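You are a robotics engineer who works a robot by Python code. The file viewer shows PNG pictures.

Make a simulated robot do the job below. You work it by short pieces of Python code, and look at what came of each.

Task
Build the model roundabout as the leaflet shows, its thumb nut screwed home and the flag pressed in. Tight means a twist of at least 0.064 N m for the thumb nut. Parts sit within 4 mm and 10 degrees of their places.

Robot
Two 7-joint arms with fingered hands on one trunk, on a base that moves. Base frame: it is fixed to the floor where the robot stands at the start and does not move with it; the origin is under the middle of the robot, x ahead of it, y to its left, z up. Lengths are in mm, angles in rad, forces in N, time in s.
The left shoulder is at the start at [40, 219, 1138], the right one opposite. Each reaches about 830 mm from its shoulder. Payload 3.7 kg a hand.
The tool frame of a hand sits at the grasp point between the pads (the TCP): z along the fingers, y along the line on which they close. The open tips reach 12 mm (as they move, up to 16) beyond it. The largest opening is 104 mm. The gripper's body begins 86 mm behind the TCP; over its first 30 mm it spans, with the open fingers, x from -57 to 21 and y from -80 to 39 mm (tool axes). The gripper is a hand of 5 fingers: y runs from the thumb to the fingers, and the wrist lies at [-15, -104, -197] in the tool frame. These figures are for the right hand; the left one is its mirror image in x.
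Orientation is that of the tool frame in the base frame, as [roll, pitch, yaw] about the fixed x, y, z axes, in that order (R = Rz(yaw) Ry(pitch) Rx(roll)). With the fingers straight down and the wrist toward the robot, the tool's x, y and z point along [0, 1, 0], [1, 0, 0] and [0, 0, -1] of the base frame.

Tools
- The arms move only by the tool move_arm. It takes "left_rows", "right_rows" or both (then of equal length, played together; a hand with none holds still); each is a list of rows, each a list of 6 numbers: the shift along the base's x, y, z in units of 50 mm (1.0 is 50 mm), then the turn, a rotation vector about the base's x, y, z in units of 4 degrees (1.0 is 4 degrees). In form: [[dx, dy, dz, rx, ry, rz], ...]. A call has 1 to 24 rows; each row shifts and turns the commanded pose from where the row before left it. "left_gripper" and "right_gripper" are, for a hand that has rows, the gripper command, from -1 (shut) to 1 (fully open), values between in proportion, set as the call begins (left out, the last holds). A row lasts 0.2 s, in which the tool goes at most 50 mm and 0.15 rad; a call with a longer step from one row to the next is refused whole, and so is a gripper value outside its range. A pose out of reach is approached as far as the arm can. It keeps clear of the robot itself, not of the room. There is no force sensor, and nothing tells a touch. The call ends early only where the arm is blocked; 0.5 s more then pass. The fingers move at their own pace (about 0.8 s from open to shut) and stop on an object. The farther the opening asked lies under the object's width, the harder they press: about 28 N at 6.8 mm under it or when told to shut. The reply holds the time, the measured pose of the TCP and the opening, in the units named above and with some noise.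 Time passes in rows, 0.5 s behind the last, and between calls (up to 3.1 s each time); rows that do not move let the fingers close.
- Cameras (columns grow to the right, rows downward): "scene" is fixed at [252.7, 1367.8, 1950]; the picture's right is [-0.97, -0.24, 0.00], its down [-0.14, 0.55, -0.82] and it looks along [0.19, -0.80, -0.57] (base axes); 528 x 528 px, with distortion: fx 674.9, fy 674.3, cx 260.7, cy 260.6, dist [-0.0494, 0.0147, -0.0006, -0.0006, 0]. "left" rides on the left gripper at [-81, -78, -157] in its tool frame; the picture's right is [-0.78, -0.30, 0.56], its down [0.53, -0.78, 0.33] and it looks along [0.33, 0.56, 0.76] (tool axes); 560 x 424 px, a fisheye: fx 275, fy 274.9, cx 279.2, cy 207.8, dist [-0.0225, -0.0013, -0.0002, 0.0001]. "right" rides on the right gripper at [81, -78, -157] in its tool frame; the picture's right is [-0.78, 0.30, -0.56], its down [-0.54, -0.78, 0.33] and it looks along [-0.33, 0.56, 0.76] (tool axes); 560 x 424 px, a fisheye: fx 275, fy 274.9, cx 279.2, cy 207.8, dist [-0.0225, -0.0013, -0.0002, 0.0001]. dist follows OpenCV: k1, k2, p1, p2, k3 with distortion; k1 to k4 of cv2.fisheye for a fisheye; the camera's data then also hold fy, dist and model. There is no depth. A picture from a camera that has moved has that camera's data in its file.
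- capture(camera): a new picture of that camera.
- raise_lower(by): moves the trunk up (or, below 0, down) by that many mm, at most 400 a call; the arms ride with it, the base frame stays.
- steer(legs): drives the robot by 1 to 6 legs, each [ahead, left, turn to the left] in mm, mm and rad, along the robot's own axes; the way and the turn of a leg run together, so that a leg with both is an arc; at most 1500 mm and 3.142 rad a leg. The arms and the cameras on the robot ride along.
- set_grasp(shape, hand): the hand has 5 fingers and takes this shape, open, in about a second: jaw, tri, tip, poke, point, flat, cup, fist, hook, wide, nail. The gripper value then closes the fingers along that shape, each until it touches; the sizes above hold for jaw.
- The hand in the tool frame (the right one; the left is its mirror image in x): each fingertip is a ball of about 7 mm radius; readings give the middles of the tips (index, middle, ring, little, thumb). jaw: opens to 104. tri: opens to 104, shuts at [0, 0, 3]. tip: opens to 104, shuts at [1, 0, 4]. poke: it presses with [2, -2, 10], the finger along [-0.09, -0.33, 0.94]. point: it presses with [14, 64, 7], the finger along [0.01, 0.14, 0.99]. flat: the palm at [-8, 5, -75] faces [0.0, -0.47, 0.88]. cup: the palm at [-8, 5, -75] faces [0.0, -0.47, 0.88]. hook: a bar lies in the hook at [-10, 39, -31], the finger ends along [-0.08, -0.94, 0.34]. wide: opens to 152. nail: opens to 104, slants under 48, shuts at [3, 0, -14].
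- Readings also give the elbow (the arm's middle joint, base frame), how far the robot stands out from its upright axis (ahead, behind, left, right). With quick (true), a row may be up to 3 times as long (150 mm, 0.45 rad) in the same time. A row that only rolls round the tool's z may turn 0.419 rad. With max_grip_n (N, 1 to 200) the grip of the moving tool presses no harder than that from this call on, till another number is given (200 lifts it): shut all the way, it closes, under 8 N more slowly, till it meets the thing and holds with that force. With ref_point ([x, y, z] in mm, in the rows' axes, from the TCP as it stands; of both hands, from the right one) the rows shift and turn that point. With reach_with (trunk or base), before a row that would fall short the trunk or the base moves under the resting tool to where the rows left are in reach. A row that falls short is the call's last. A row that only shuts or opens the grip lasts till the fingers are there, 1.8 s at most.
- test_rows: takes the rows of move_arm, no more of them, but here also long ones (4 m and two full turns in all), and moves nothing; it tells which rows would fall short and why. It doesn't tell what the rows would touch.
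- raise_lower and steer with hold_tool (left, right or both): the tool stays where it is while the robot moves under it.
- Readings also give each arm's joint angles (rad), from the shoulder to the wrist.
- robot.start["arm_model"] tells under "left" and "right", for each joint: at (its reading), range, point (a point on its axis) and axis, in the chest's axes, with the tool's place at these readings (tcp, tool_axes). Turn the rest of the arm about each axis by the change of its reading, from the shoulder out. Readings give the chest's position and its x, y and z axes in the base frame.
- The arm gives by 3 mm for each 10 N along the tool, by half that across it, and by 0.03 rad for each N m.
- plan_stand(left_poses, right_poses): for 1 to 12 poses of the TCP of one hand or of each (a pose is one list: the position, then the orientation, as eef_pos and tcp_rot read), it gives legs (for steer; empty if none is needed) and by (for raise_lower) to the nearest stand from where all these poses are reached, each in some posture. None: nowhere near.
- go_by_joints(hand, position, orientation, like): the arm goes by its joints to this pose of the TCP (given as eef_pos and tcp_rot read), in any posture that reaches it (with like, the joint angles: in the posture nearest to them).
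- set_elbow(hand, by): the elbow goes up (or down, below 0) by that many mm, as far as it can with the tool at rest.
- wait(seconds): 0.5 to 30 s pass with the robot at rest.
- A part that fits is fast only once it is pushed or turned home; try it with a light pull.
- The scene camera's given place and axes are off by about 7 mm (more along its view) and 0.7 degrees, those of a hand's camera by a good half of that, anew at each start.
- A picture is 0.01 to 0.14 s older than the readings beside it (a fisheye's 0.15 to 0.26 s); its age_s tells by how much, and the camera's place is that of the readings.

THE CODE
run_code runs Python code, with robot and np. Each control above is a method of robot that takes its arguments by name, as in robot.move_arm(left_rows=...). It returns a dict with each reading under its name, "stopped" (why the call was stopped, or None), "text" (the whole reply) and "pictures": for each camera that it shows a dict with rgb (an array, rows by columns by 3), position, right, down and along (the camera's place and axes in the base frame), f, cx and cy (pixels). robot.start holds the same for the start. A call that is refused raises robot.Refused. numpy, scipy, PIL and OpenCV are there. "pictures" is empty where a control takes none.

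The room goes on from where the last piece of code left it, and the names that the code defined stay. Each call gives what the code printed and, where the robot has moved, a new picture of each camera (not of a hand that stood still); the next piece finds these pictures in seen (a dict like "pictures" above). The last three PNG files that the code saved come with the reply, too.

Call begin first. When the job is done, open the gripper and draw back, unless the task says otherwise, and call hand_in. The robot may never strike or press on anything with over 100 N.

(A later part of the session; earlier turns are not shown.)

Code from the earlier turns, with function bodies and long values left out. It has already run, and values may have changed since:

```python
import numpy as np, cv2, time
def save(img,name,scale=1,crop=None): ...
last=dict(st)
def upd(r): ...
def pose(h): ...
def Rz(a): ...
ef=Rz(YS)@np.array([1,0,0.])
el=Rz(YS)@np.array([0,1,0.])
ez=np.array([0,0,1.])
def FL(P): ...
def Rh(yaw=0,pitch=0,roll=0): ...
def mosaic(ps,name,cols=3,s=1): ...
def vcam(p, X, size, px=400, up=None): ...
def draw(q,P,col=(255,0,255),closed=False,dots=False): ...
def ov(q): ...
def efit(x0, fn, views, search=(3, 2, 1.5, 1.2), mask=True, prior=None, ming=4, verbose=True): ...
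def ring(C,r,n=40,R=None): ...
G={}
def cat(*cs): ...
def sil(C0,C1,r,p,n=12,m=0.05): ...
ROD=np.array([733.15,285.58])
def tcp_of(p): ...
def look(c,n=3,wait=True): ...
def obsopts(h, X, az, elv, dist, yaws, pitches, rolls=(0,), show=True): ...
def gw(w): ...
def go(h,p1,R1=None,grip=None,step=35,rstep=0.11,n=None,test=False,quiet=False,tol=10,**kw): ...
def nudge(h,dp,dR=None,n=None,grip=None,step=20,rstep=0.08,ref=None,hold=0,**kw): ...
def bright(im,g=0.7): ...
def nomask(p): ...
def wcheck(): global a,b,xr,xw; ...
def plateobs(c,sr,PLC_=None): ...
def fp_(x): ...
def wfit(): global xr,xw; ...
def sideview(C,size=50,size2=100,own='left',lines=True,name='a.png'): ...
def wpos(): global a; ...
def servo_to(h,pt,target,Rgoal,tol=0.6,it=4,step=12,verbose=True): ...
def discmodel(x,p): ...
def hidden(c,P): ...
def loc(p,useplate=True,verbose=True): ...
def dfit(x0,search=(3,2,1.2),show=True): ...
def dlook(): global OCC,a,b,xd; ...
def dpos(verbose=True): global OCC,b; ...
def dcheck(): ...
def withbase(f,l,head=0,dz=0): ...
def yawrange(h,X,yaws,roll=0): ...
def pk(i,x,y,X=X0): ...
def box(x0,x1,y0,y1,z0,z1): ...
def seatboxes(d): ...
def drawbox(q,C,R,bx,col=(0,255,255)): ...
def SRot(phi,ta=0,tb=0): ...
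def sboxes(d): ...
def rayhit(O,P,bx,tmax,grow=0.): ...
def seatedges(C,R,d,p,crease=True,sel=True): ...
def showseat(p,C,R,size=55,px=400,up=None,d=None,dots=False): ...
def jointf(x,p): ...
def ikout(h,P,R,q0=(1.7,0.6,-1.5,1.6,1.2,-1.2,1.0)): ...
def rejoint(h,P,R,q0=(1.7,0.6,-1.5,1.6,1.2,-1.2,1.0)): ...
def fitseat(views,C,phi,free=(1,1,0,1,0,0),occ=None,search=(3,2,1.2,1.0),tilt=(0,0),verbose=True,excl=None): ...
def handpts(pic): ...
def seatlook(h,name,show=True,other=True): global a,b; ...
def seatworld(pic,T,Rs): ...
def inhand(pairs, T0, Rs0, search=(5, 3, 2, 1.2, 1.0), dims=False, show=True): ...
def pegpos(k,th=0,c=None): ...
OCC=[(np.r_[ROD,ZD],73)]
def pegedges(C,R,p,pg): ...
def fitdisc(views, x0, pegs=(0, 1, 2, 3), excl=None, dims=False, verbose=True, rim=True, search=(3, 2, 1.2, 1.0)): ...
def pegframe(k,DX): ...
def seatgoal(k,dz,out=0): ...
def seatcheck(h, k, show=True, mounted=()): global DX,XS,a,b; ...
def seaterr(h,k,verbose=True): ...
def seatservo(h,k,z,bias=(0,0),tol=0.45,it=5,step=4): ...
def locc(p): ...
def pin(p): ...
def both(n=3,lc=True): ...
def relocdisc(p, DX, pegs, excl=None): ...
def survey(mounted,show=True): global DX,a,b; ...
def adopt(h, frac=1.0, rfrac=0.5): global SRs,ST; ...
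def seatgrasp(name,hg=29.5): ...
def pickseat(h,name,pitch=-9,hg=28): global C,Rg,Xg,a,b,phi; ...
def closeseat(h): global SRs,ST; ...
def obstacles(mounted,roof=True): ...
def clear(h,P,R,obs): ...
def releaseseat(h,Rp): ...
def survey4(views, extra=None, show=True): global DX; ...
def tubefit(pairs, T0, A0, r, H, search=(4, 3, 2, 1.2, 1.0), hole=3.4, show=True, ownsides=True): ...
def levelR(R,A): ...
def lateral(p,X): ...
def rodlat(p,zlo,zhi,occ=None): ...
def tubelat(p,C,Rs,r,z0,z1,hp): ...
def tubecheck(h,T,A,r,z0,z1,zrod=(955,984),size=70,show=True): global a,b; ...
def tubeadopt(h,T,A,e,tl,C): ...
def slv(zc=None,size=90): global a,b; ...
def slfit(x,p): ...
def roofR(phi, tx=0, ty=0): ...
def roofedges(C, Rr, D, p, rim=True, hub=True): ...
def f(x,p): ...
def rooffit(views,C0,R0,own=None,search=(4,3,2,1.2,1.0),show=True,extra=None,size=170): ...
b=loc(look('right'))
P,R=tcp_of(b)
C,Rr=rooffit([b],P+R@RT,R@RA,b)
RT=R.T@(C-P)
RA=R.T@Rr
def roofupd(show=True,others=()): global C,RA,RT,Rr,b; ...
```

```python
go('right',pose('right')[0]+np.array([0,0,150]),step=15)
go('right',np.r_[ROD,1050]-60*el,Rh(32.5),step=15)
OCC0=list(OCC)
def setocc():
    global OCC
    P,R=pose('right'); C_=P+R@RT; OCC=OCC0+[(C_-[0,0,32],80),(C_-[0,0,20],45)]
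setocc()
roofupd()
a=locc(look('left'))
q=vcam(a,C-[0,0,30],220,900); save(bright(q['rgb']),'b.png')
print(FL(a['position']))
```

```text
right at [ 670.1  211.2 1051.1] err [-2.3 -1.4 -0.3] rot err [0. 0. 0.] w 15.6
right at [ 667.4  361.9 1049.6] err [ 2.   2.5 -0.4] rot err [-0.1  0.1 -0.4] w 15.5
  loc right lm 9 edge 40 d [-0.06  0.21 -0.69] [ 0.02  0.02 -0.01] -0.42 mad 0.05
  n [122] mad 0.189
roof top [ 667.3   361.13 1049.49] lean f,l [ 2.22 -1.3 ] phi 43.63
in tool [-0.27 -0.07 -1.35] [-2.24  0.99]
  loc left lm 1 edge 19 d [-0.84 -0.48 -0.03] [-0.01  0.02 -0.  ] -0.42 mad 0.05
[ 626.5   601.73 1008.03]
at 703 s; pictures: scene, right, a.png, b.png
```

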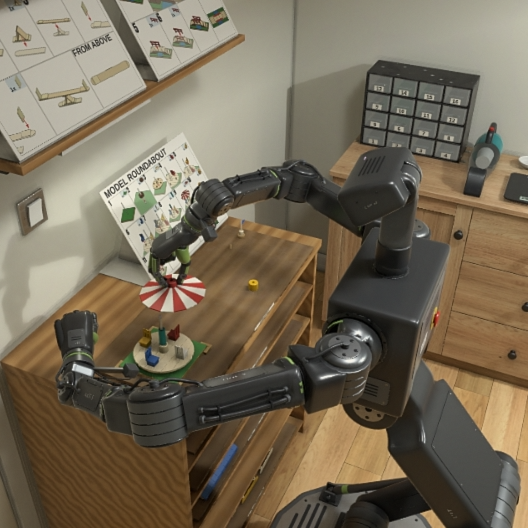

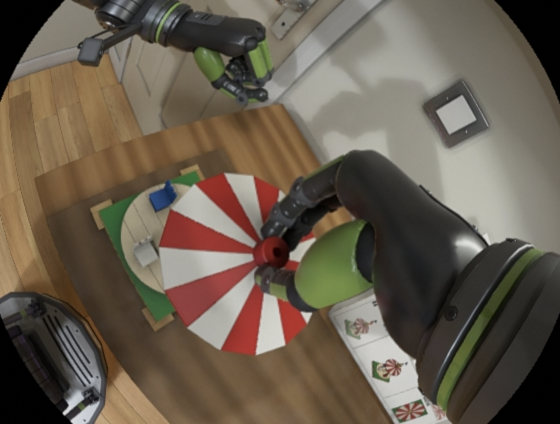

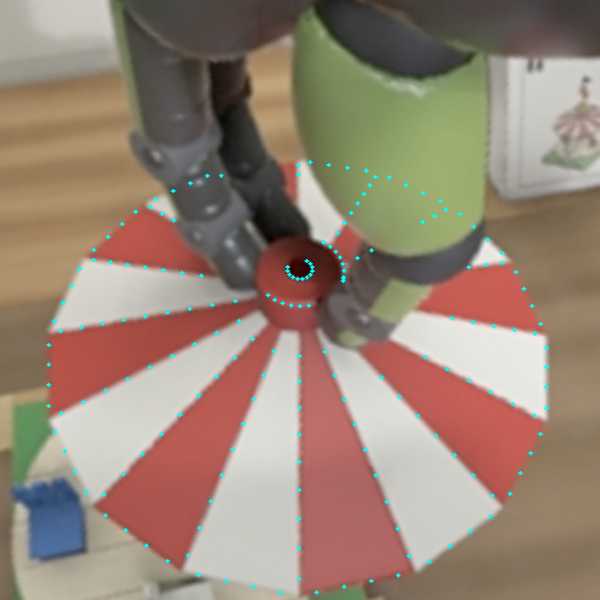

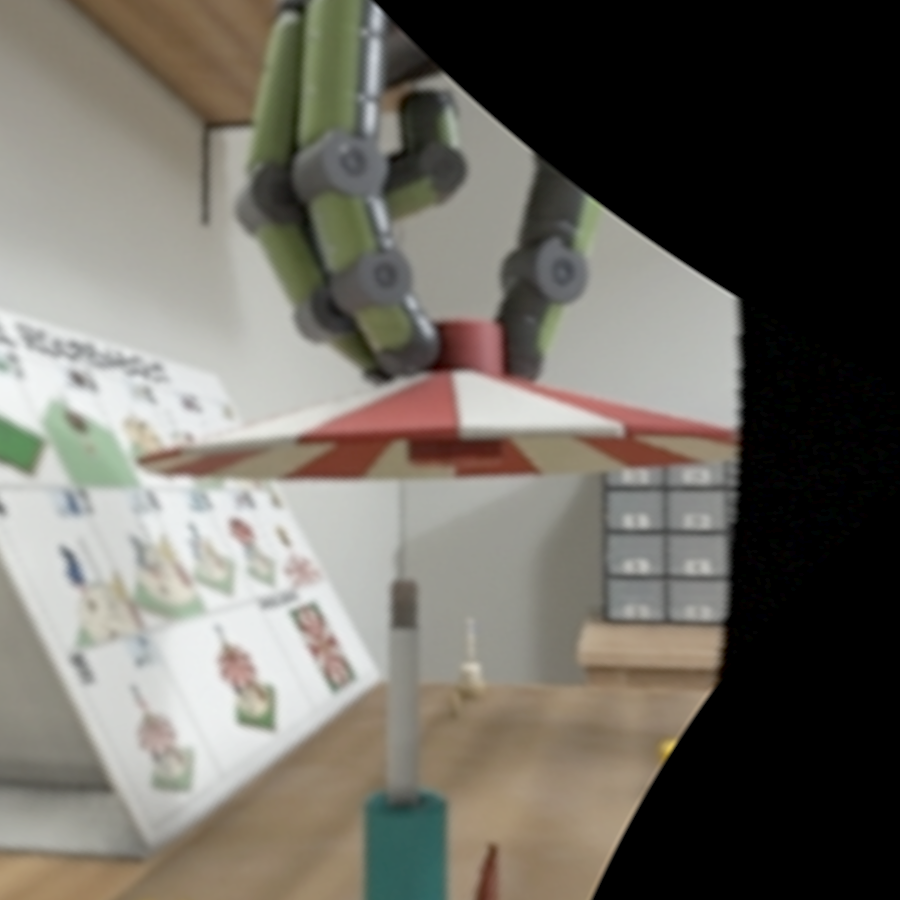

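```python
for i in range(4):
    roofupd(show=False); print(last['right_fingertips'][0],last['right_fingertips'][1],last['right_fingertips'][4])
    upd(robot.wait(seconds=1))
X=np.r_[ROD,995]
o=obsopts('left',X,100,-10,195,range(-90,-20,10),range(-80,-40,8),(-20,0,20))
```

```text
loc right lm 9 edge 42 d [-0.08  0.14 -0.67] [0.02 0.02 0.  ] -0.43 mad 0.05
  n [121] mad 0.191
roof top [ 667.32  360.93 1049.51] lean f,l [ 2.29 -1.32] phi 43.65
in tool [-0.26 -0.06 -1.35] [-2.29  1.04]
[7.8, 13.7, 3.4] [-9.6, 14.0, 3.8] [0.0, -16.7, 3.7]
  loc right lm 9 edge 41 d [-0.09  0.12 -0.66] [ 0.02  0.02 -0.  ] -0.43 mad 0.05
  n [120] mad 0.102
roof top [ 667.48  360.67 1049.54] lean f,l [ 2.54 -1.25] phi 45.37
in tool [-0.56 -0.05 -1.37] [-2.37  1.29]
[7.8, 13.7, 3.4] [-9.6, 14.0, 3.8] [0.0, -16.7, 3.7]
  loc right lm 9 edge 42 d [-0.06  0.16 -0.67] [ 0.02  0.02 -0.  ] -0.43 mad 0.06
  n [121] mad 0.103
roof top [ 667.43  361.17 1049.72] lean f,l [ 1.91 -0.21] phi 46.13
in tool [-0.14  0.13 -1.53] [-1.14  1.31]
[9.4, 13.7, 3.5] [-8.4, 14.7, 3.5] [0.0, -16.7, 3.7]
  loc right lm 9 edge 43 d [-0.07  0.11 -0.68] [0.02 0.02 0.  ] -0.43 mad 0.05
  n [121] mad 0.108
roof top [ 667.42  361.12 1049.69] lean f,l [ 1.91 -0.23] phi 46.16
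in tool [-0.14  0.12 -1.51] [-1.16  1.29]
[9.4, 13.7, 3.5] [-8.4, 14.7, 3.5] [0.0, -16.7, 3.7]
(-90, -80, 0) tcp [ 715.  441. 1011.] px [360. 244.] free 46 zmin 898.0 dxy 34.0 jm 0.54 elbow [ 466.  721. 1050.]
(-90, -80, 20) tcp [ 764.  478. 1018.] px [435. 195.] free 119 zmin 904.0 dxy 86.0 jm 0.76 elbow [ 447.  751. 1059.]
(-90, -72, 20) tcp [764. 471. 999.] px [410. 166.] free 120 zmin 916.0 dxy 79.0 jm 0.83 elbow [ 447.  755. 1068.]
(-90, -64, 20) tcp [764. 467. 979.] px [384. 138.] free 106 zmin 925.0 dxy 74.0 jm 0.82 elbow [ 447.  758. 1076.]
(-90, -56, 0) tcp [715. 435. 939.] px [297. 150.] free 45 zmin 902.0 dxy 21.0 jm 0.73 elbow [ 468.  728. 1073.]
(-90, -56, 20) tcp [764. 466. 960.] px [355. 113.] free 105 zmin 917.0 dxy 72.0 jm 0.79 elbow [ 448.  760. 1084.]
(-90, -48, 0) tcp [715. 440. 915.] px [274. 121.] free 58 zmin 884.0 dxy 21.0 jm 0.75 elbow [ 468.  730. 1079.]
(-90, -48, 20) tcp [764. 468. 940.] px [325.  89.] free 85 zmin 902.0 dxy 71.0 jm 0.76 elbow [ 448.  761. 1092.]
(-80, -80, 0) tcp [ 743.  458. 1011.] px [400. 220.] free 90 zmin 898.0 dxy 62.0 jm 0.66 elbow [ 458.  735. 1054.]
(-80, -80, 20) tcp [ 784.  503. 1018.] px [470. 164.] free 86 zmin 904.0 dxy 115.0 jm 0.88 elbow [ 435.  767. 1061.]
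(-80, -72, 0) tcp [744. 452. 987.] px [380. 187.] free 82 zmin 906.0 dxy 58.0 jm 0.73 elbow [ 458.  738. 1061.]
(-80, -72, 20) tcp [785. 496. 999.] px [443. 134.] free 104 zmin 916.0 dxy 110.0 jm 0.86 elbow [ 434.  771. 1069.]
(-80, -64, 0) tcp [744. 450. 963.] px [358. 155.] free 75 zmin 915.0 dxy 56.0 jm 0.81 elbow [ 458.  741. 1068.]
(-80, -64, 20) tcp [786. 492. 979.] px [415. 105.] free 101 zmin 925.0 dxy 107.0 jm 0.83 elbow [ 434.  773. 1078.]
(-80, -56, 0) tcp [744. 452. 939.] px [336. 123.] free 87 zmin 902.0 dxy 55.0 jm 0.78 elbow [ 459.  743. 1075.]
(-80, -56, 20) tcp [786. 491. 960.] px [385.  78.] free 75 zmin 917.0 dxy 105.0 jm 0.8 elbow [ 435.  775. 1086.]
(-80, -48, -20) tcp [688. 433. 902.] px [261. 122.] free 48 zmin 858.0 dxy 3.0 jm 0.67 elbow [ 474.  715. 1065.]
(-80, -48, 0) tcp [743. 457. 915.] px [312.  93.] free 89 zmin 884.0 dxy 55.0 jm 0.75 elbow [ 459.  744. 1081.]
(-80, -48, 20) tcp [786. 493. 940.] px [354.  53.] free 52 zmin 902.0 dxy 104.0 jm 0.77 elbow [ 436.  776. 1094.]
(-70, -80, -20) tcp [ 719.  442. 1008.] px [364. 242.] free 48 zmin 892.0 dxy 39.0 jm 0.55 elbow [ 465.  720. 1047.]
(-70, -80, 0) tcp [ 768.  479. 1011.] px [439. 193.] free 117 zmin 898.0 dxy 92.0 jm 0.78 elbow [ 447.  751. 1057.]
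(-70, -80, 20) tcp [ 800.  530. 1018.] px [501. 130.] free 48 zmin 904.0 dxy 144.0 jm 0.9 elbow [ 421.  782. 1062.]
(-70, -72, 0) tcp [769. 474. 987.] px [418. 160.] free 129 zmin 906.0 dxy 89.0 jm 0.84 elbow [ 447.  754. 1064.]
(-70, -72, 20) tcp [803. 524. 999.] px [474. 100.] free 61 zmin 916.0 dxy 140.0 jm 0.88 elbow [ 420.  786. 1070.]
(-70, -64, 0) tcp [770. 472. 963.] px [396. 128.] free 122 zmin 915.0 dxy 88.0 jm 0.81 elbow [ 447.  756. 1070.]
(-70, -64, 20) tcp [804. 521. 979.] px [445.  71.] free 67 zmin 925.0 dxy 138.0 jm 0.85 elbow [ 420.  788. 1078.]
(-70, -56, -20) tcp [720. 439. 928.] px [319. 138.] free 66 zmin 880.0 dxy 36.0 jm 0.76 elbow [ 466.  727. 1063.]
(-70, -56, 0) tcp [769. 474. 939.] px [373.  96.] free 93 zmin 902.0 dxy 88.0 jm 0.78 elbow [ 447.  758. 1077.]
(-70, -48, -20) tcp [718. 445. 902.] px [304. 104.] free 90 zmin 858.0 dxy 36.0 jm 0.75 elbow [ 466.  729. 1067.]
(-70, -48, 0) tcp [768. 478. 915.] px [350.  65.] free 63 zmin 884.0 dxy 88.0 jm 0.75 elbow [ 448.  759. 1083.]
(-60, -80, -20) tcp [ 747.  459. 1008.] px [405. 220.] free 94 zmin 892.0 dxy 68.0 jm 0.67 elbow [ 457.  734. 1051.]
(-60, -80, 0) tcp [ 788.  504. 1011.] px [475. 163.] free 81 zmin 898.0 dxy 122.0 jm 0.89 elbow [ 435.  766. 1058.]
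(-60, -72, -20) tcp [749. 455. 981.] px [391. 187.] free 93 zmin 895.0 dxy 68.0 jm 0.75 elbow [ 457.  737. 1056.]
(-60, -72, 0) tcp [791. 500. 987.] px [454. 131.] free 94 zmin 906.0 dxy 120.0 jm 0.86 elbow [ 434.  770. 1065.]
(-60, -64, -20) tcp [749. 454. 955.] px [376. 153.] free 93 zmin 900.0 dxy 68.0 jm 0.81 elbow [ 457.  740. 1060.]
(-60, -64, 0) tcp [792. 498. 963.] px [432. 100.] free 94 zmin 915.0 dxy 120.0 jm 0.82 elbow [ 434.  772. 1072.]
(-60, -56, -20) tcp [748. 457. 928.] px [362. 119.] free 101 zmin 880.0 dxy 68.0 jm 0.78 elbow [ 456.  742. 1065.]
(-60, -56, 0) tcp [791. 499. 939.] px [410.  69.] free 66 zmin 902.0 dxy 120.0 jm 0.79 elbow [ 434.  774. 1078.]
(-60, -48, -20) tcp [745. 462. 902.] px [348.  85.] free 82 zmin 858.0 dxy 69.0 jm 0.75 elbow [ 456.  745. 1069.]
(-50, -80, -20) tcp [ 771.  481. 1008.] px [445. 195.] free 111 zmin 892.0 dxy 98.0 jm 0.79 elbow [ 447.  750. 1053.]
(-50, -72, -20) tcp [774. 478. 981.] px [431. 164.] free 123 zmin 895.0 dxy 98.0 jm 0.84 elbow [ 446.  753. 1058.]
(-50, -72, 0) tcp [807. 529. 987.] px [487. 101.] free 50 zmin 906.0 dxy 151.0 jm 0.88 elbow [ 419.  785. 1066.]
(-50, -64, -20) tcp [774. 477. 955.] px [417. 132.] free 125 zmin 900.0 dxy 98.0 jm 0.81 elbow [ 445.  755. 1062.]
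(-50, -64, 0) tcp [808. 527. 963.] px [466.  71.] free 50 zmin 915.0 dxy 151.0 jm 0.85 elbow [ 419.  787. 1072.]
(-50, -56, -20) tcp [773. 479. 928.] px [404. 100.] free 96 zmin 880.0 dxy 98.0 jm 0.78 elbow [ 445.  758. 1067.]
(-50, -48, -20) tcp [768. 484. 902.] px [391.  68.] free 65 zmin 858.0 dxy 98.0 jm 0.75 elbow [ 444.  760. 1072.]
(-40, -80, -20) tcp [ 791.  507. 1008.] px [482. 168.] free 74 zmin 892.0 dxy 126.0 jm 0.89 elbow [ 434.  765. 1055.]
(-40, -72, -20) tcp [794. 504. 981.] px [469. 139.] free 81 zmin 895.0 dxy 126.0 jm 0.86 elbow [ 433.  768. 1059.]
(-40, -64, -20) tcp [795. 503. 955.] px [457. 110.] free 80 zmin 900.0 dxy 125.0 jm 0.83 elbow [ 432.  771. 1064.]
(-40, -56, -20) tcp [793. 505. 928.] px [445.  80.] free 73 zmin 880.0 dxy 125.0 jm 0.8 elbow [ 431.  774. 1068.]
(-40, -48, -20) tcp [788. 509. 902.] px [434.  51.] free 49 zmin 858.0 dxy 126.0 jm 0.76 elbow [ 431.  776. 1074.]
at 709 s; pictures: scene
```

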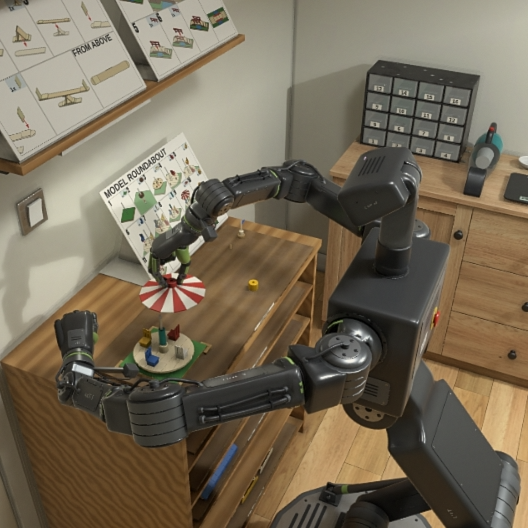

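```python
o=obsopts('left',X,100,-10,200,[-62],[-72],(0,))
_,_,_,Pl,Rl=o[0]
go('left',Pl,Rl,step=15,rstep=0.06)
P,R=roofupd(show=False)
Rg=levelR(R,RA); 
def roofgoal(R,zb,phi=45.5):
    Rg=levelR(R,RA); Rr_=Rg@RA; ph=np.degrees(np.arctan2(Rr_[:,0]@el,Rr_[:,0]@ef)); Rg=Rz(phi-ph)@Rg
    return np.r_[ROD,zb+33.4]-Rg@RT,Rg
Pg,Rg=roofgoal(R,1005)
nudge('right',Pg-P,Rg@R.T,step=10)
setocc(); roofupd(show=False)
a=loc(look('left'))
q=vcam(a,C-[0,0,35],200,900); save(bright(q['rgb']),'b.png')
print(FL(a['position']))
```

```text
(-62, -72, 0) tcp [786. 499. 986.] px [447. 137.] free 102 zmin 905.0 dxy 116.0 jm 0.85 elbow [ 435.  768. 1065.]
left at [787.  498.7 985.3] err [ 1.1 -0.7 -1. ] rot err [-0.3 -0.1 -0.3] w 0.0
  loc right lm 9 edge 42 d [-0.11  0.18 -0.62] [0.02 0.02 0.  ] -0.43 mad 0.05
  n [121] mad 0.117
roof top [ 667.2   361.67 1049.61] lean f,l [0.82 1.69] phi 43.69
in tool [ 0.36  0.23 -1.37] [1.04 1.39]
  loc right lm 7 edge 36 d [ 0.57  0.35 -1.2 ] [ 0.06  0.01 -0.01] -0.44 mad 0.06
  n [121] mad 0.103
roof top [ 665.94  417.66 1037.48] lean f,l [ 0.66 -1.58] phi 49.0
in tool [-0.18  0.02 -1.49] [-0.57  1.03]
  loc left lm 0 edge 3 d [ 0.4  -0.08  0.51] [-0.01 -0.01  0.01] -0.35 mad 0.04
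[633.87 616.22 955.33]
at 714 s; pictures: scene, right, left, b.png
```

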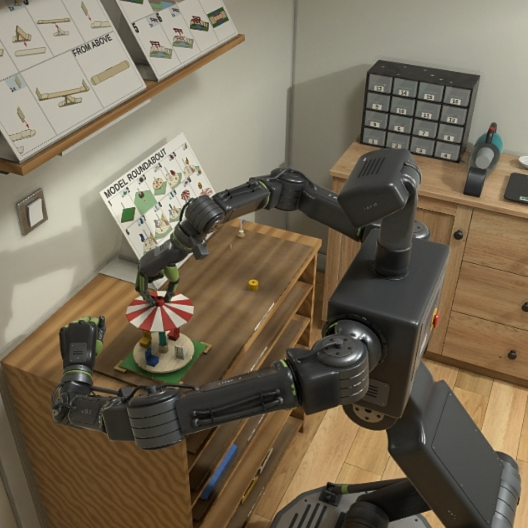

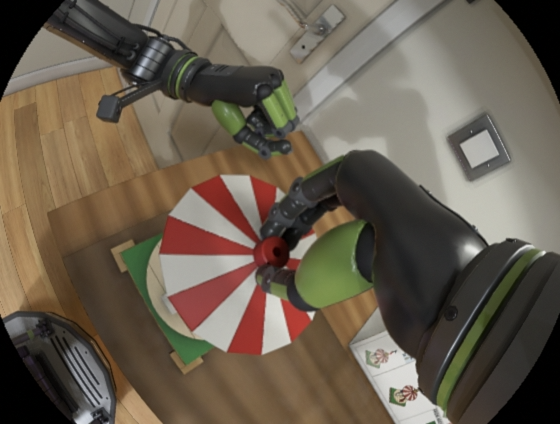

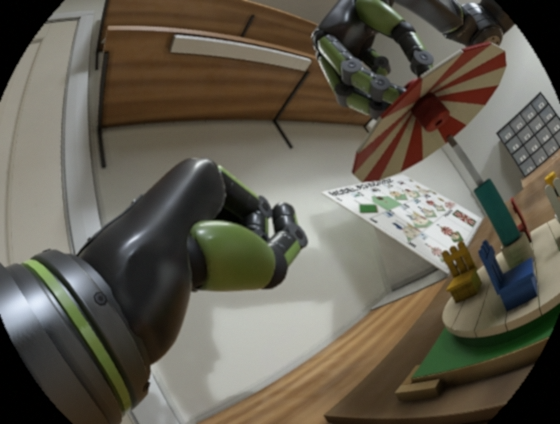

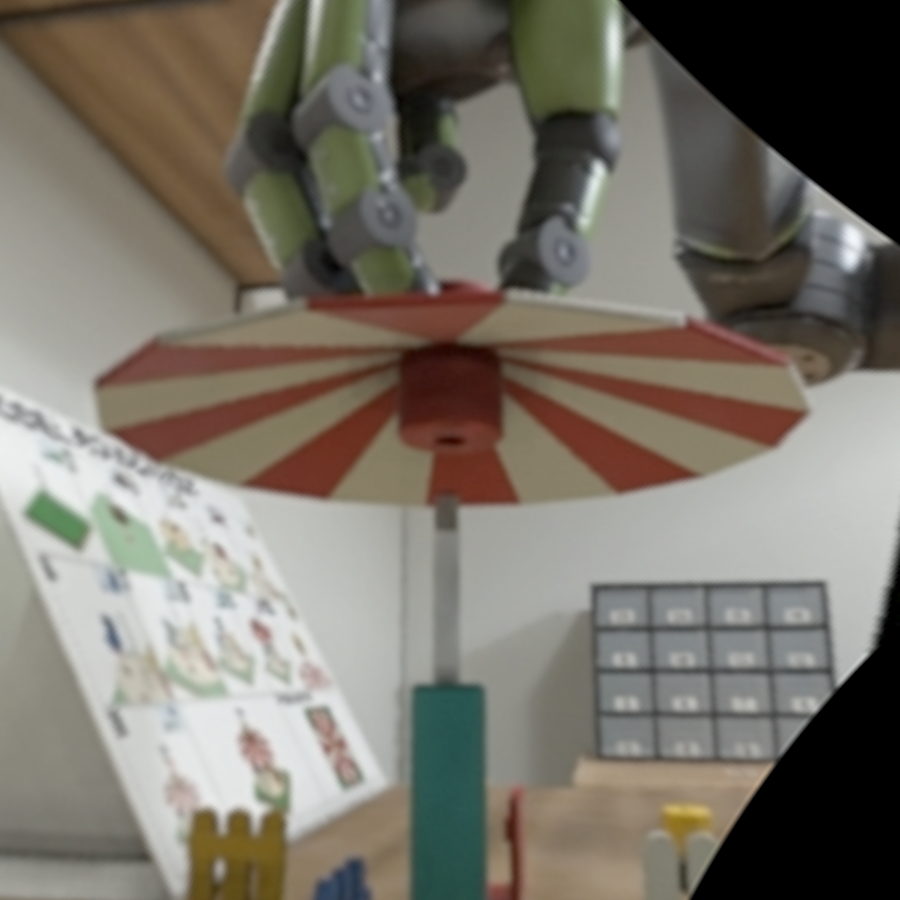

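```python
def roofcheck(show=True):
    global a
    setocc(); P,R=roofupd(show=False); a=locc(look('left',3,False))
    B=C-33.4*Rr[:,2]; u=lateral(a,B)
    xr,u=rodlat(a,958,min(984,B[2]-3))
    def f(x,p):
        c=B+x[0]*u+x[1]*ez; P1,T1,s1=sil(c+1.5*Rr[:,2],c+13*Rr[:,2],x[2],p,14,0.01)
        P2,T2,E=ring(c,3.33,20,Rr); s2=np.full(20,B[2]>995.5)
        return cat((P1,T1,s1),(P2,T2,s2))
    xh=efit([0,0,11.7],f,[nomask(a)],search=(2.5,1.5,1.0),prior=[3,1,.3],verbose=False)
    ur=lateral(b,B)
    e=np.linalg.solve([u[:2],ur[:2]],[(B[:2]-ROD)@u[:2]+xh[0]-xr[0],(B[:2]-ROD)@ur[:2]])
    print('  bottom by own cam',FL(B-np.r_[ROD,0]).round(2),'left: rod',xr.round(2),'hub',xh.round(2),'=> e',FL(np.r_[e,0])[:2].round(2))
    if show:
        q=vcam(a,np.r_[ROD,B[2]],70,600); q['rgb']=bright(q['rgb']); P_,T_,s=f(xh,a); draw(q,P_[s],(0,255,255),dots=True)
        q2=vcam(b,C,70,600,up=ez); mosaic([ov(q),bright(q2['rgb'])],'a.png',2)
    return e,B,P,R
e,B,P,R=roofcheck()
nudge('right',np.r_[-e,996-B[2]],step=3)
e,B,P,R=roofcheck()
```

```text
loc right lm 7 edge 36 d [ 0.55  0.39 -1.22] [ 0.06  0.01 -0.01] -0.44 mad 0.06
  n [118] mad 0.114
roof top [ 665.78  417.8  1037.49] lean f,l [ 0.45 -1.7 ] phi 48.08
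in tool [ 0.07  0.01 -1.52] [-0.55  0.79]
  loc left lm 0 edge 15 d [-0.43 -0.76  1.32] [-0.02 -0.   -0.01] -0.39 mad 0.07
  bottom by own cam [  -0.4    -0.28 1004.1 ] left: rod [0.23 2.79] hub [ 0.69  0.84 11.58] => e [-0.87 -0.22]
  loc right lm 6 edge 36 d [ 0.39  0.08 -0.75] [0.02 0.   0.  ] -0.46 mad 0.06
  n [122] mad 0.112
roof top [ 668.1   416.65 1029.41] lean f,l [ 0.27 -1.74] phi 46.9
in tool [ 0.29  0.1  -1.37] [-0.42  0.61]
  loc left lm 0 edge 9 d [ 0.04 -0.45  0.82] [-0.02 -0.01 -0.  ] -0.37 mad 0.04
  bottom by own cam [  2.02  -1.41 996.02] left: rod [-0.28  2.79] hub [ 0.29  0.3  11.58] => e [ 1.42 -1.33]
at 716 s; pictures: scene, right, a.png
```

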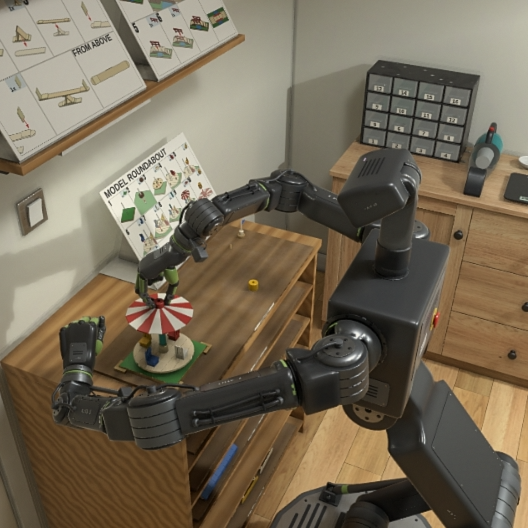

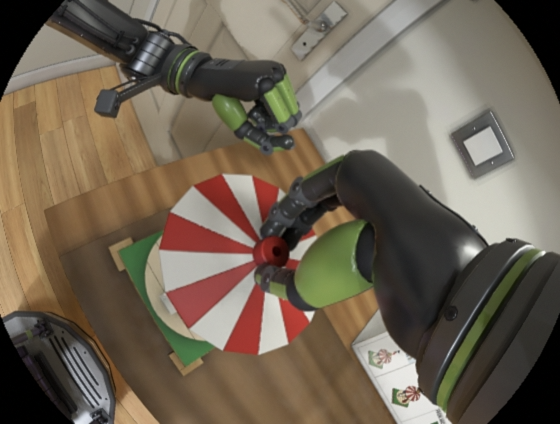

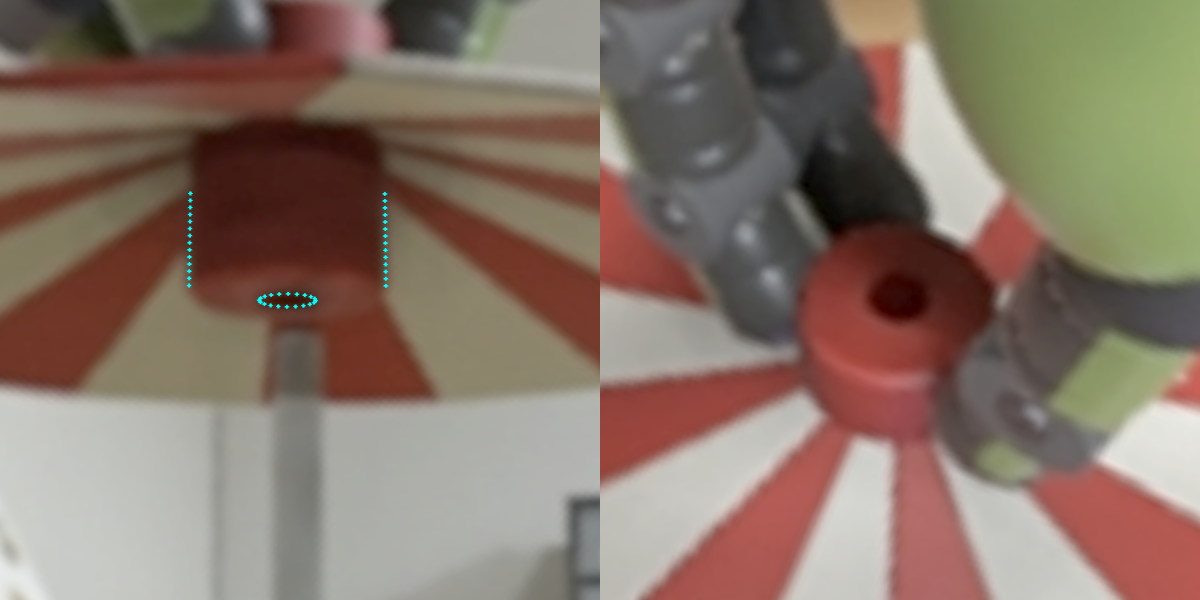

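```python
for i in range(6):
    lean=np.degrees(np.arccos(Rr[2,2]))
    if np.linalg.norm(e)<0.6 and lean<1.5 and i>0: break
    if lean>1.0:
        dR=levelR(R,RA)@R.T; dp=np.r_[-0.8*e,995.3-B[2]]+(B-P)-dR@(B-P); nudge('right',dp,dR)
    else: nudge('right',np.r_[-0.7*e,0.7*(995.3-B[2])])
    e,B,P,R=roofcheck()
```

```text
loc right lm 8 edge 35 d [ 0.47 -0.18 -0.95] [ 0.01 -0.   -0.02] -0.48 mad 0.05
  n [122] mad 0.112
roof top [ 666.32  419.02 1029.37] lean f,l [ 0.24 -0.17] phi 46.92
in tool [ 0.25  0.07 -1.36] [-0.51  0.6 ]
  loc left lm 0 edge 12 d [-0.41 -0.75  1.29] [-0.02 -0.   -0.01] -0.39 mad 0.08
  bottom by own cam [  0.25   0.06 995.97] left: rod [0.2  2.79] hub [ 0.81  0.61 11.55] => e [-0.39  0.17]
at 717 s; pictures: scene, a.png
```

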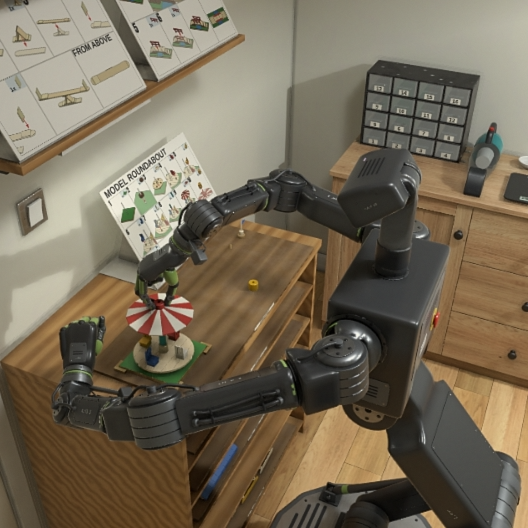

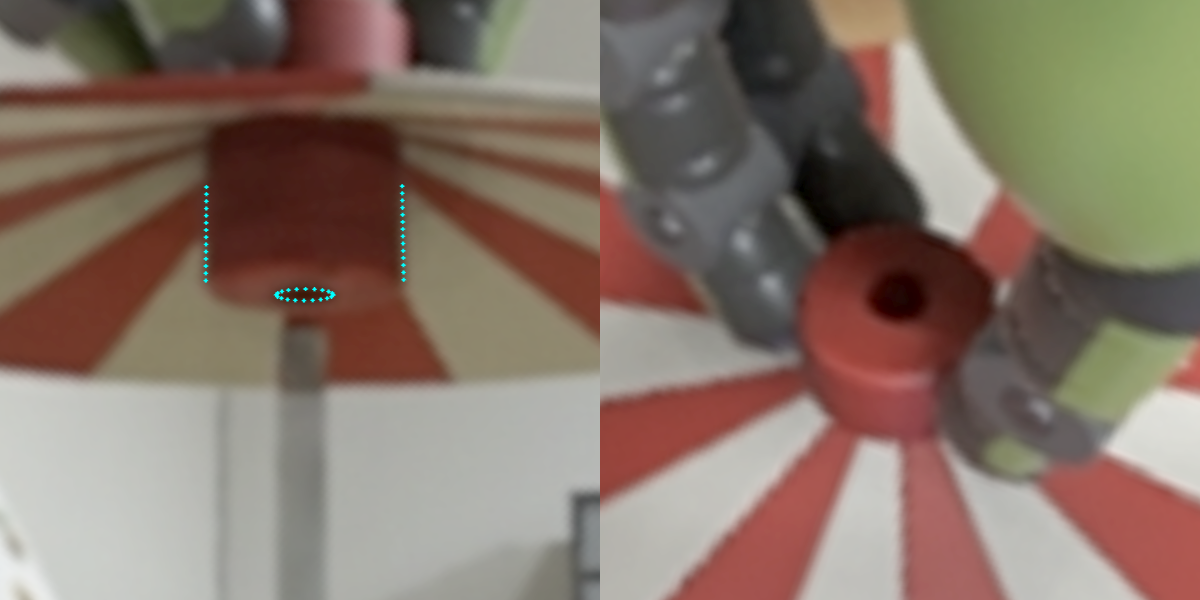

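```python
nudge('right',np.r_[-0.5*e,-6.5],step=2)
e,B,P,R=roofcheck()
```

```text
loc right lm 7 edge 36 d [-0.46 -0.59 -0.71] [-0.01  0.02  0.  ] -0.46 mad 0.04
  n [121] mad 0.103
roof top [ 667.11  419.4  1023.53] lean f,l [0.23 0.06] phi 46.93
in tool [ 0.23  0.12 -1.35] [-0.31  0.78]
  loc left lm 0 edge 9 d [-0.12 -0.57  0.97] [-0.02 -0.   -0.  ] -0.38 mad 0.08
  bottom by own cam [  1.05   0.3  990.13] left: rod [-0.13  2.78] hub [ 0.42  0.   11.6 ] => e [0.47 0.41]
at 718 s; pictures: scene, right, a.png
```

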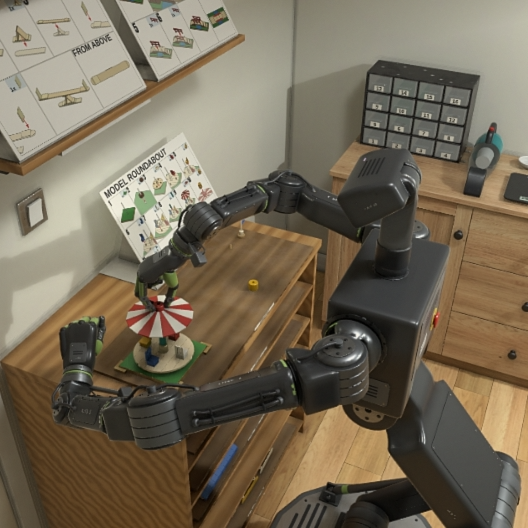

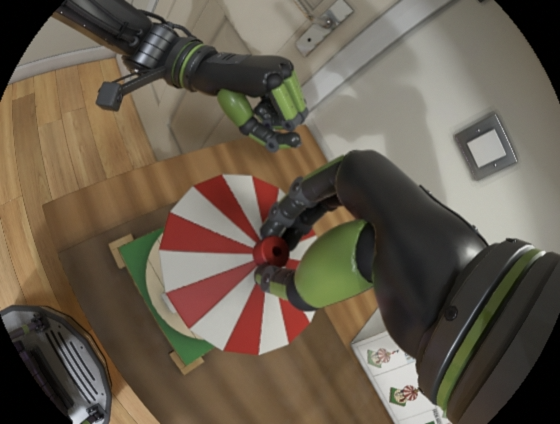

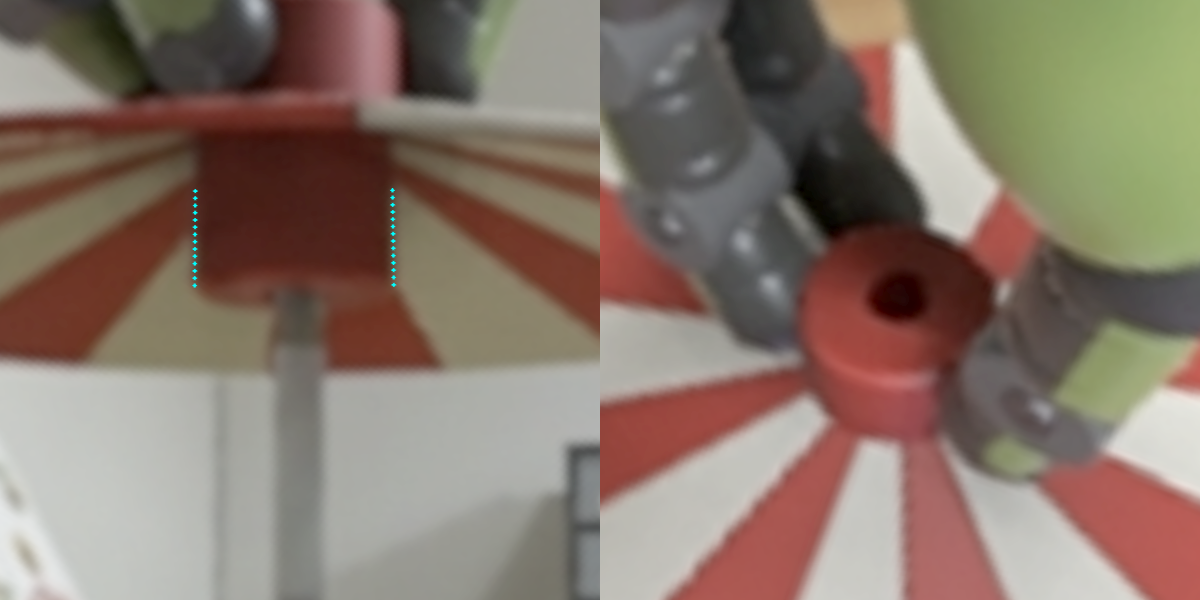

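```python
nudge('right',np.r_[-0.7*e,-10],step=2.5)
e,B,P,R=roofcheck()
if RT[2]>-2.3:
    nudge('right',np.r_[-0.5*e-0.3*(C[:2]-B[:2]),-14],step=3)
    setocc(); P,R=roofupd()
```

```text
loc right lm 6 edge 36 d [-0.26 -0.56 -0.92] [0.01 0.02 0.01] -0.46 mad 0.05
  n [120] mad 0.102
roof top [ 667.29  419.8  1017.31] lean f,l [2.11 0.87] phi 48.48
in tool [-0.23  0.93 -2.  ] [-0.73  3.13]
  loc left lm 0 edge 7 d [ 0.59 -0.11  0.72] [-0.01 -0.01  0.01] -0.34 mad 0.09
  bottom by own cam [  0.14   0.23 983.93] left: rod [-0.7   2.81] hub [-0.23 -0.   11.67] => e [-0.34  0.32]
  loc right lm 4 edge 36 d [-0.11 -0.52 -0.73] [-0.01  0.01 -0.  ] -0.47 mad 0.06
  n [121] mad 0.121
roof top [666.17 418.92 999.65] lean f,l [0.5  0.21] phi 46.73
in tool [ 0.1   0.87 -1.36] [-0.37  1.17]
at 722 s; pictures: scene, right, a.png
```

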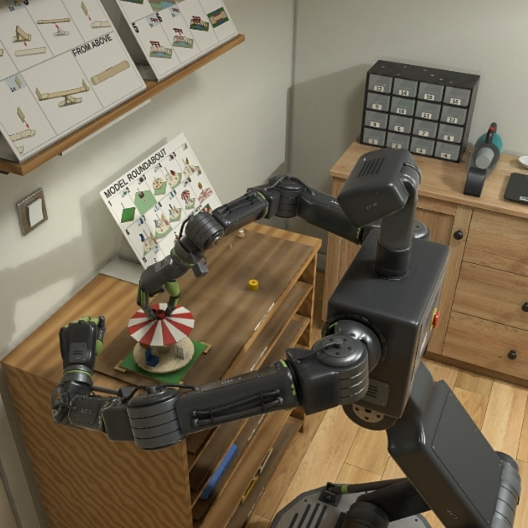

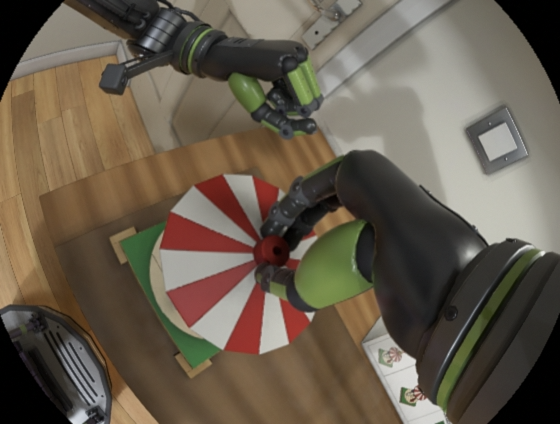

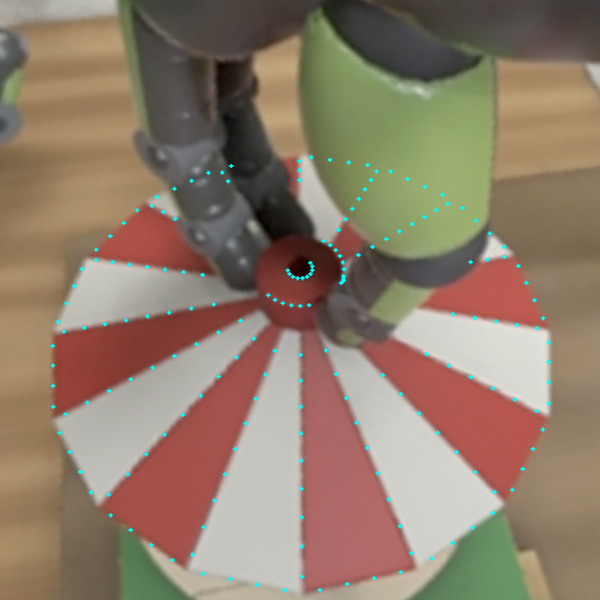

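```python
nudge('right',np.r_[-0.5*(C[:2]-ROD),-(C[2]-987.5)],step=3)
setocc(); P,R=roofupd(show=False)
nudge('right',np.r_[-0.5*(C[:2]-ROD),-(C[2]-984.4)],step=2)
setocc(); P,R=roofupd(show=False)
a=look('left'); q=vcam(a,np.r_[ROD,960],110,700); q2=vcam(b,C,70,700,up=ez); mosaic([bright(q['rgb']),bright(q2['rgb'])],'a.png',2)
```

```text
loc right lm 3 edge 34 d [ 0.12 -0.31 -1.03] [ 0.    0.01 -0.01] -0.5 mad 0.07
  n [121] mad 0.104
roof top [666.55 418.82 987.18] lean f,l [1.29 0.05] phi 47.87
in tool [-0.2   0.76 -1.28] [-0.95  1.74]
  loc right lm 3 edge 36 d [ 0.31 -0.54 -0.83] [-0.    0.   -0.02] -0.5 mad 0.05
  n [121] mad 0.102
roof top [666.28 418.76 985.99] lean f,l [1.02 0.09] phi 47.96
in tool [-0.19  0.71 -1.41] [-0.79  1.72]
at 726 s; pictures: scene, right, a.png
```

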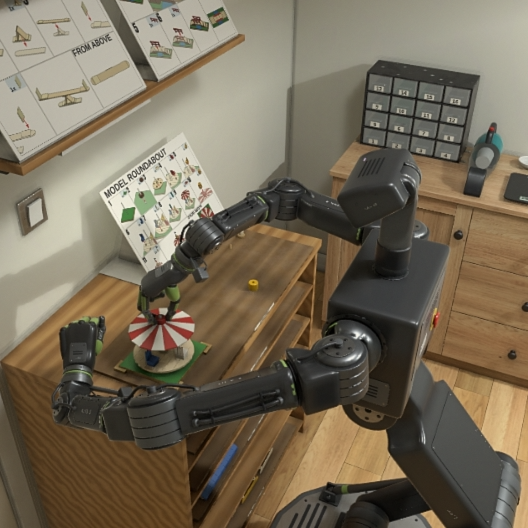

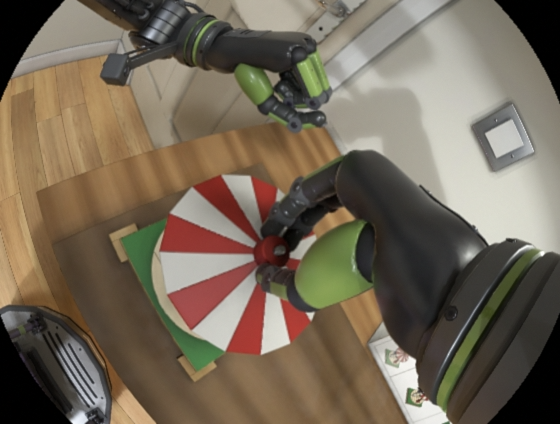

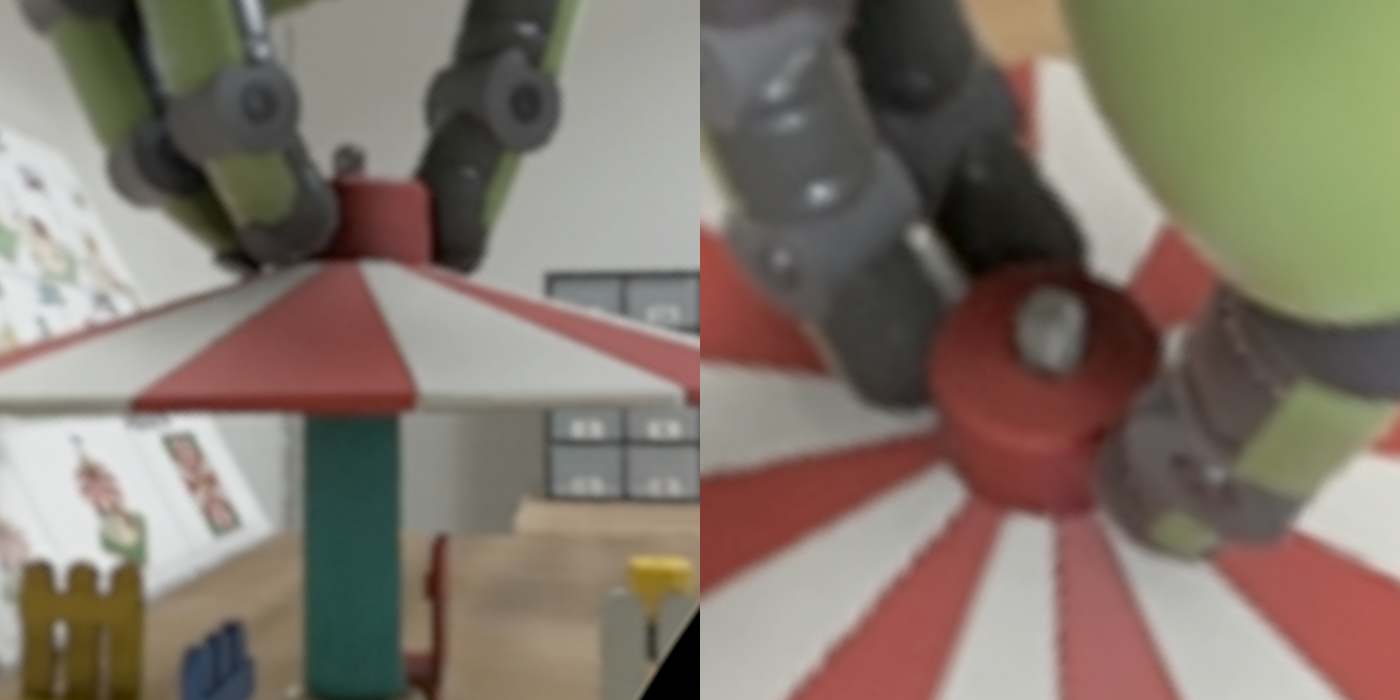

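```python
nudge('right',0.8*ez,n=1)
nudge('right',[0,0,0],n=3,grip=gw(36))
nudge('right',45*ez,step=10)
OCC=OCC0+[(np.r_[ROD,954],80),(np.r_[ROD,966],45)]
a=look('left'); b=loc(look('right'))
C,Rr=rooffit([b],np.r_[ROD,985.5],Rr,b,show=False); ROOF=(C.copy(),Rr.copy())
q=vcam(a,np.r_[ROD,960],110,700); q2=vcam(b,C,170,700,up=ez); mosaic([bright(q['rgb']),bright(q2['rgb'])],'a.png',2)
```

```text
loc right lm 8 edge 34 d [-0.11 -0.58 -0.79] [ 0.01  0.02 -0.02] -0.46 mad 0.05
  n [181] mad 0.102
roof top [665.89 418.86 985.68] lean f,l [0.03 0.01] phi 48.33
at 731 s; pictures: scene, right, a.png
```

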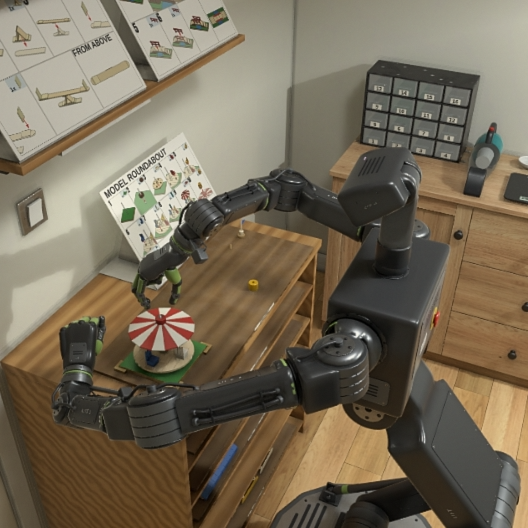

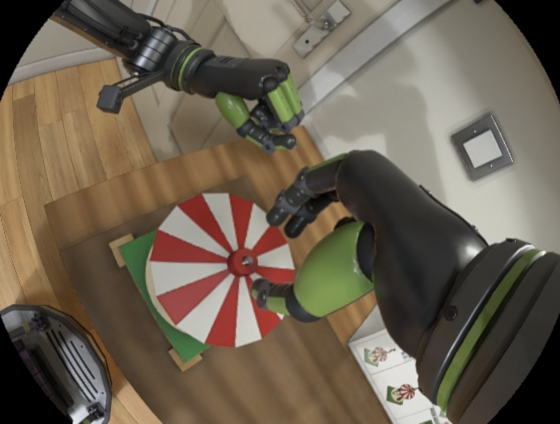

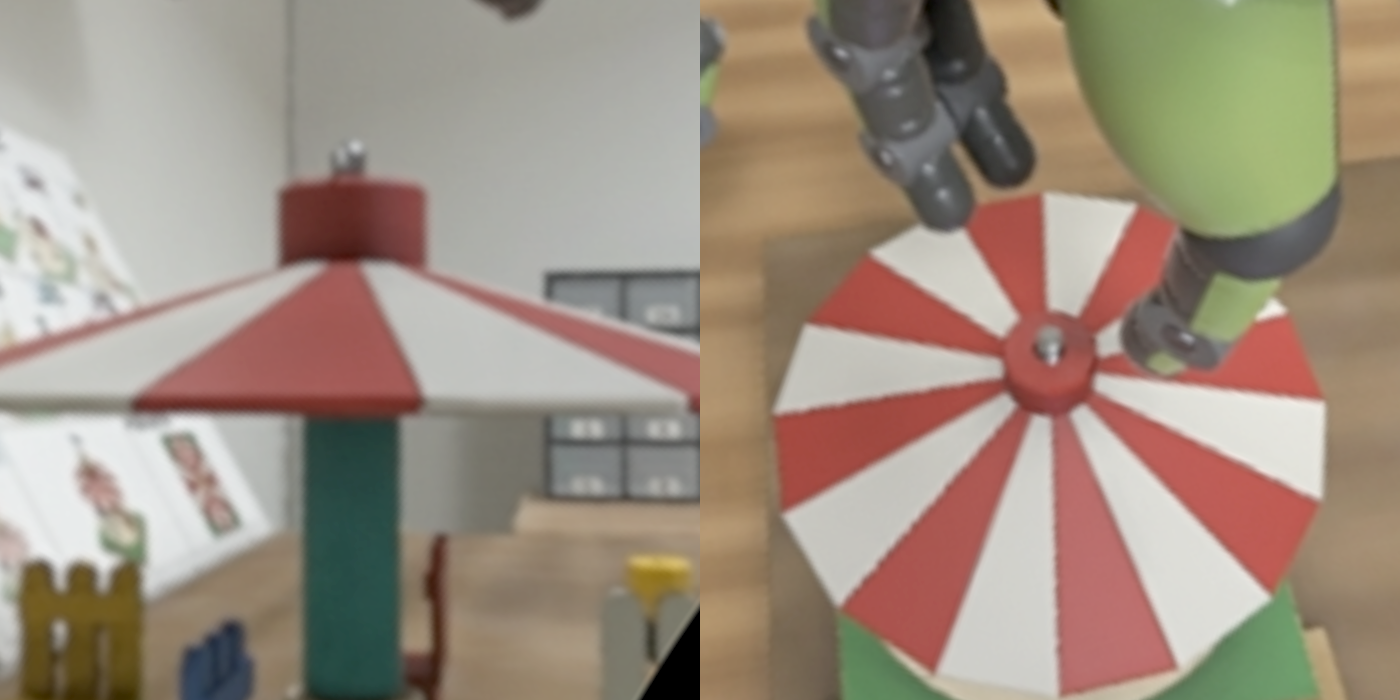

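```python
NUT=G['nut'][:3].copy()
go('right',pose('right')[0]+[0,0,20],step=15)
go('right',np.r_[NUT[:2],1040]+60*ef,Rh(20))
p1=loc(look('right'))
for psi in (0,20,40,60):
    go('right',NUT+[0,0,-6],Rh(psi),test=True)
q=vcam(p1,NUT,60,600); save(bright(q['rgb']),'a.png')
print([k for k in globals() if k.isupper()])
```

```text
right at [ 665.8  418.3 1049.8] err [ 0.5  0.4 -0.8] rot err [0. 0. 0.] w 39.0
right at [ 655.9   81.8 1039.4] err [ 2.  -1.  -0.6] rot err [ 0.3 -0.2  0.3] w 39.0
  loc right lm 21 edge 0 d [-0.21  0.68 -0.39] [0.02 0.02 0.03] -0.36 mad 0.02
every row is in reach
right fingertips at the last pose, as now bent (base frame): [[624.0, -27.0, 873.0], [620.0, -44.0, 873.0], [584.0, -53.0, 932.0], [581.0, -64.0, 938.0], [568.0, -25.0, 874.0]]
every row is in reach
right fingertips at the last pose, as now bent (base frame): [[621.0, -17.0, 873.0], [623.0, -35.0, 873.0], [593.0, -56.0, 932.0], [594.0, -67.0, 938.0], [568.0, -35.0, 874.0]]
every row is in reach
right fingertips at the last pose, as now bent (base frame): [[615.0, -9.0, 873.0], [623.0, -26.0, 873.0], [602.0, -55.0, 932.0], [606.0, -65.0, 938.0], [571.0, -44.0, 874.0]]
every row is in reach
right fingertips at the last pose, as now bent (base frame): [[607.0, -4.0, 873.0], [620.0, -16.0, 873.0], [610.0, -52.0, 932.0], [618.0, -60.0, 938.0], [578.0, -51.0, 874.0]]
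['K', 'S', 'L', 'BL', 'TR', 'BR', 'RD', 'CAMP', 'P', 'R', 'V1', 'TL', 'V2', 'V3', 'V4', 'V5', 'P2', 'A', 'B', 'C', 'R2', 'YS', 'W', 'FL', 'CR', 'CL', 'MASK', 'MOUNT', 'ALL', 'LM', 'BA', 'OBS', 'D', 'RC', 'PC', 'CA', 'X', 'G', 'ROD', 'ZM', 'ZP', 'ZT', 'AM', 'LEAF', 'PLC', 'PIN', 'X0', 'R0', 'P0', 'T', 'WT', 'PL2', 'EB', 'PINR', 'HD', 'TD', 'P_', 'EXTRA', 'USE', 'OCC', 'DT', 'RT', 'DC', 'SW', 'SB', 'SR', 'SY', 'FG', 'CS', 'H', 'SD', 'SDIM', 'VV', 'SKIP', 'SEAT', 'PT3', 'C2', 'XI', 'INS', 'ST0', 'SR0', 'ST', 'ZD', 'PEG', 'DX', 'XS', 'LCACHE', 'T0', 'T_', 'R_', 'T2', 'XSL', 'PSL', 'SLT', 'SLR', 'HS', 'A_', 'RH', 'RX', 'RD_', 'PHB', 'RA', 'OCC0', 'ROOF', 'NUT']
at 735 s; pictures: scene, right, a.png
```

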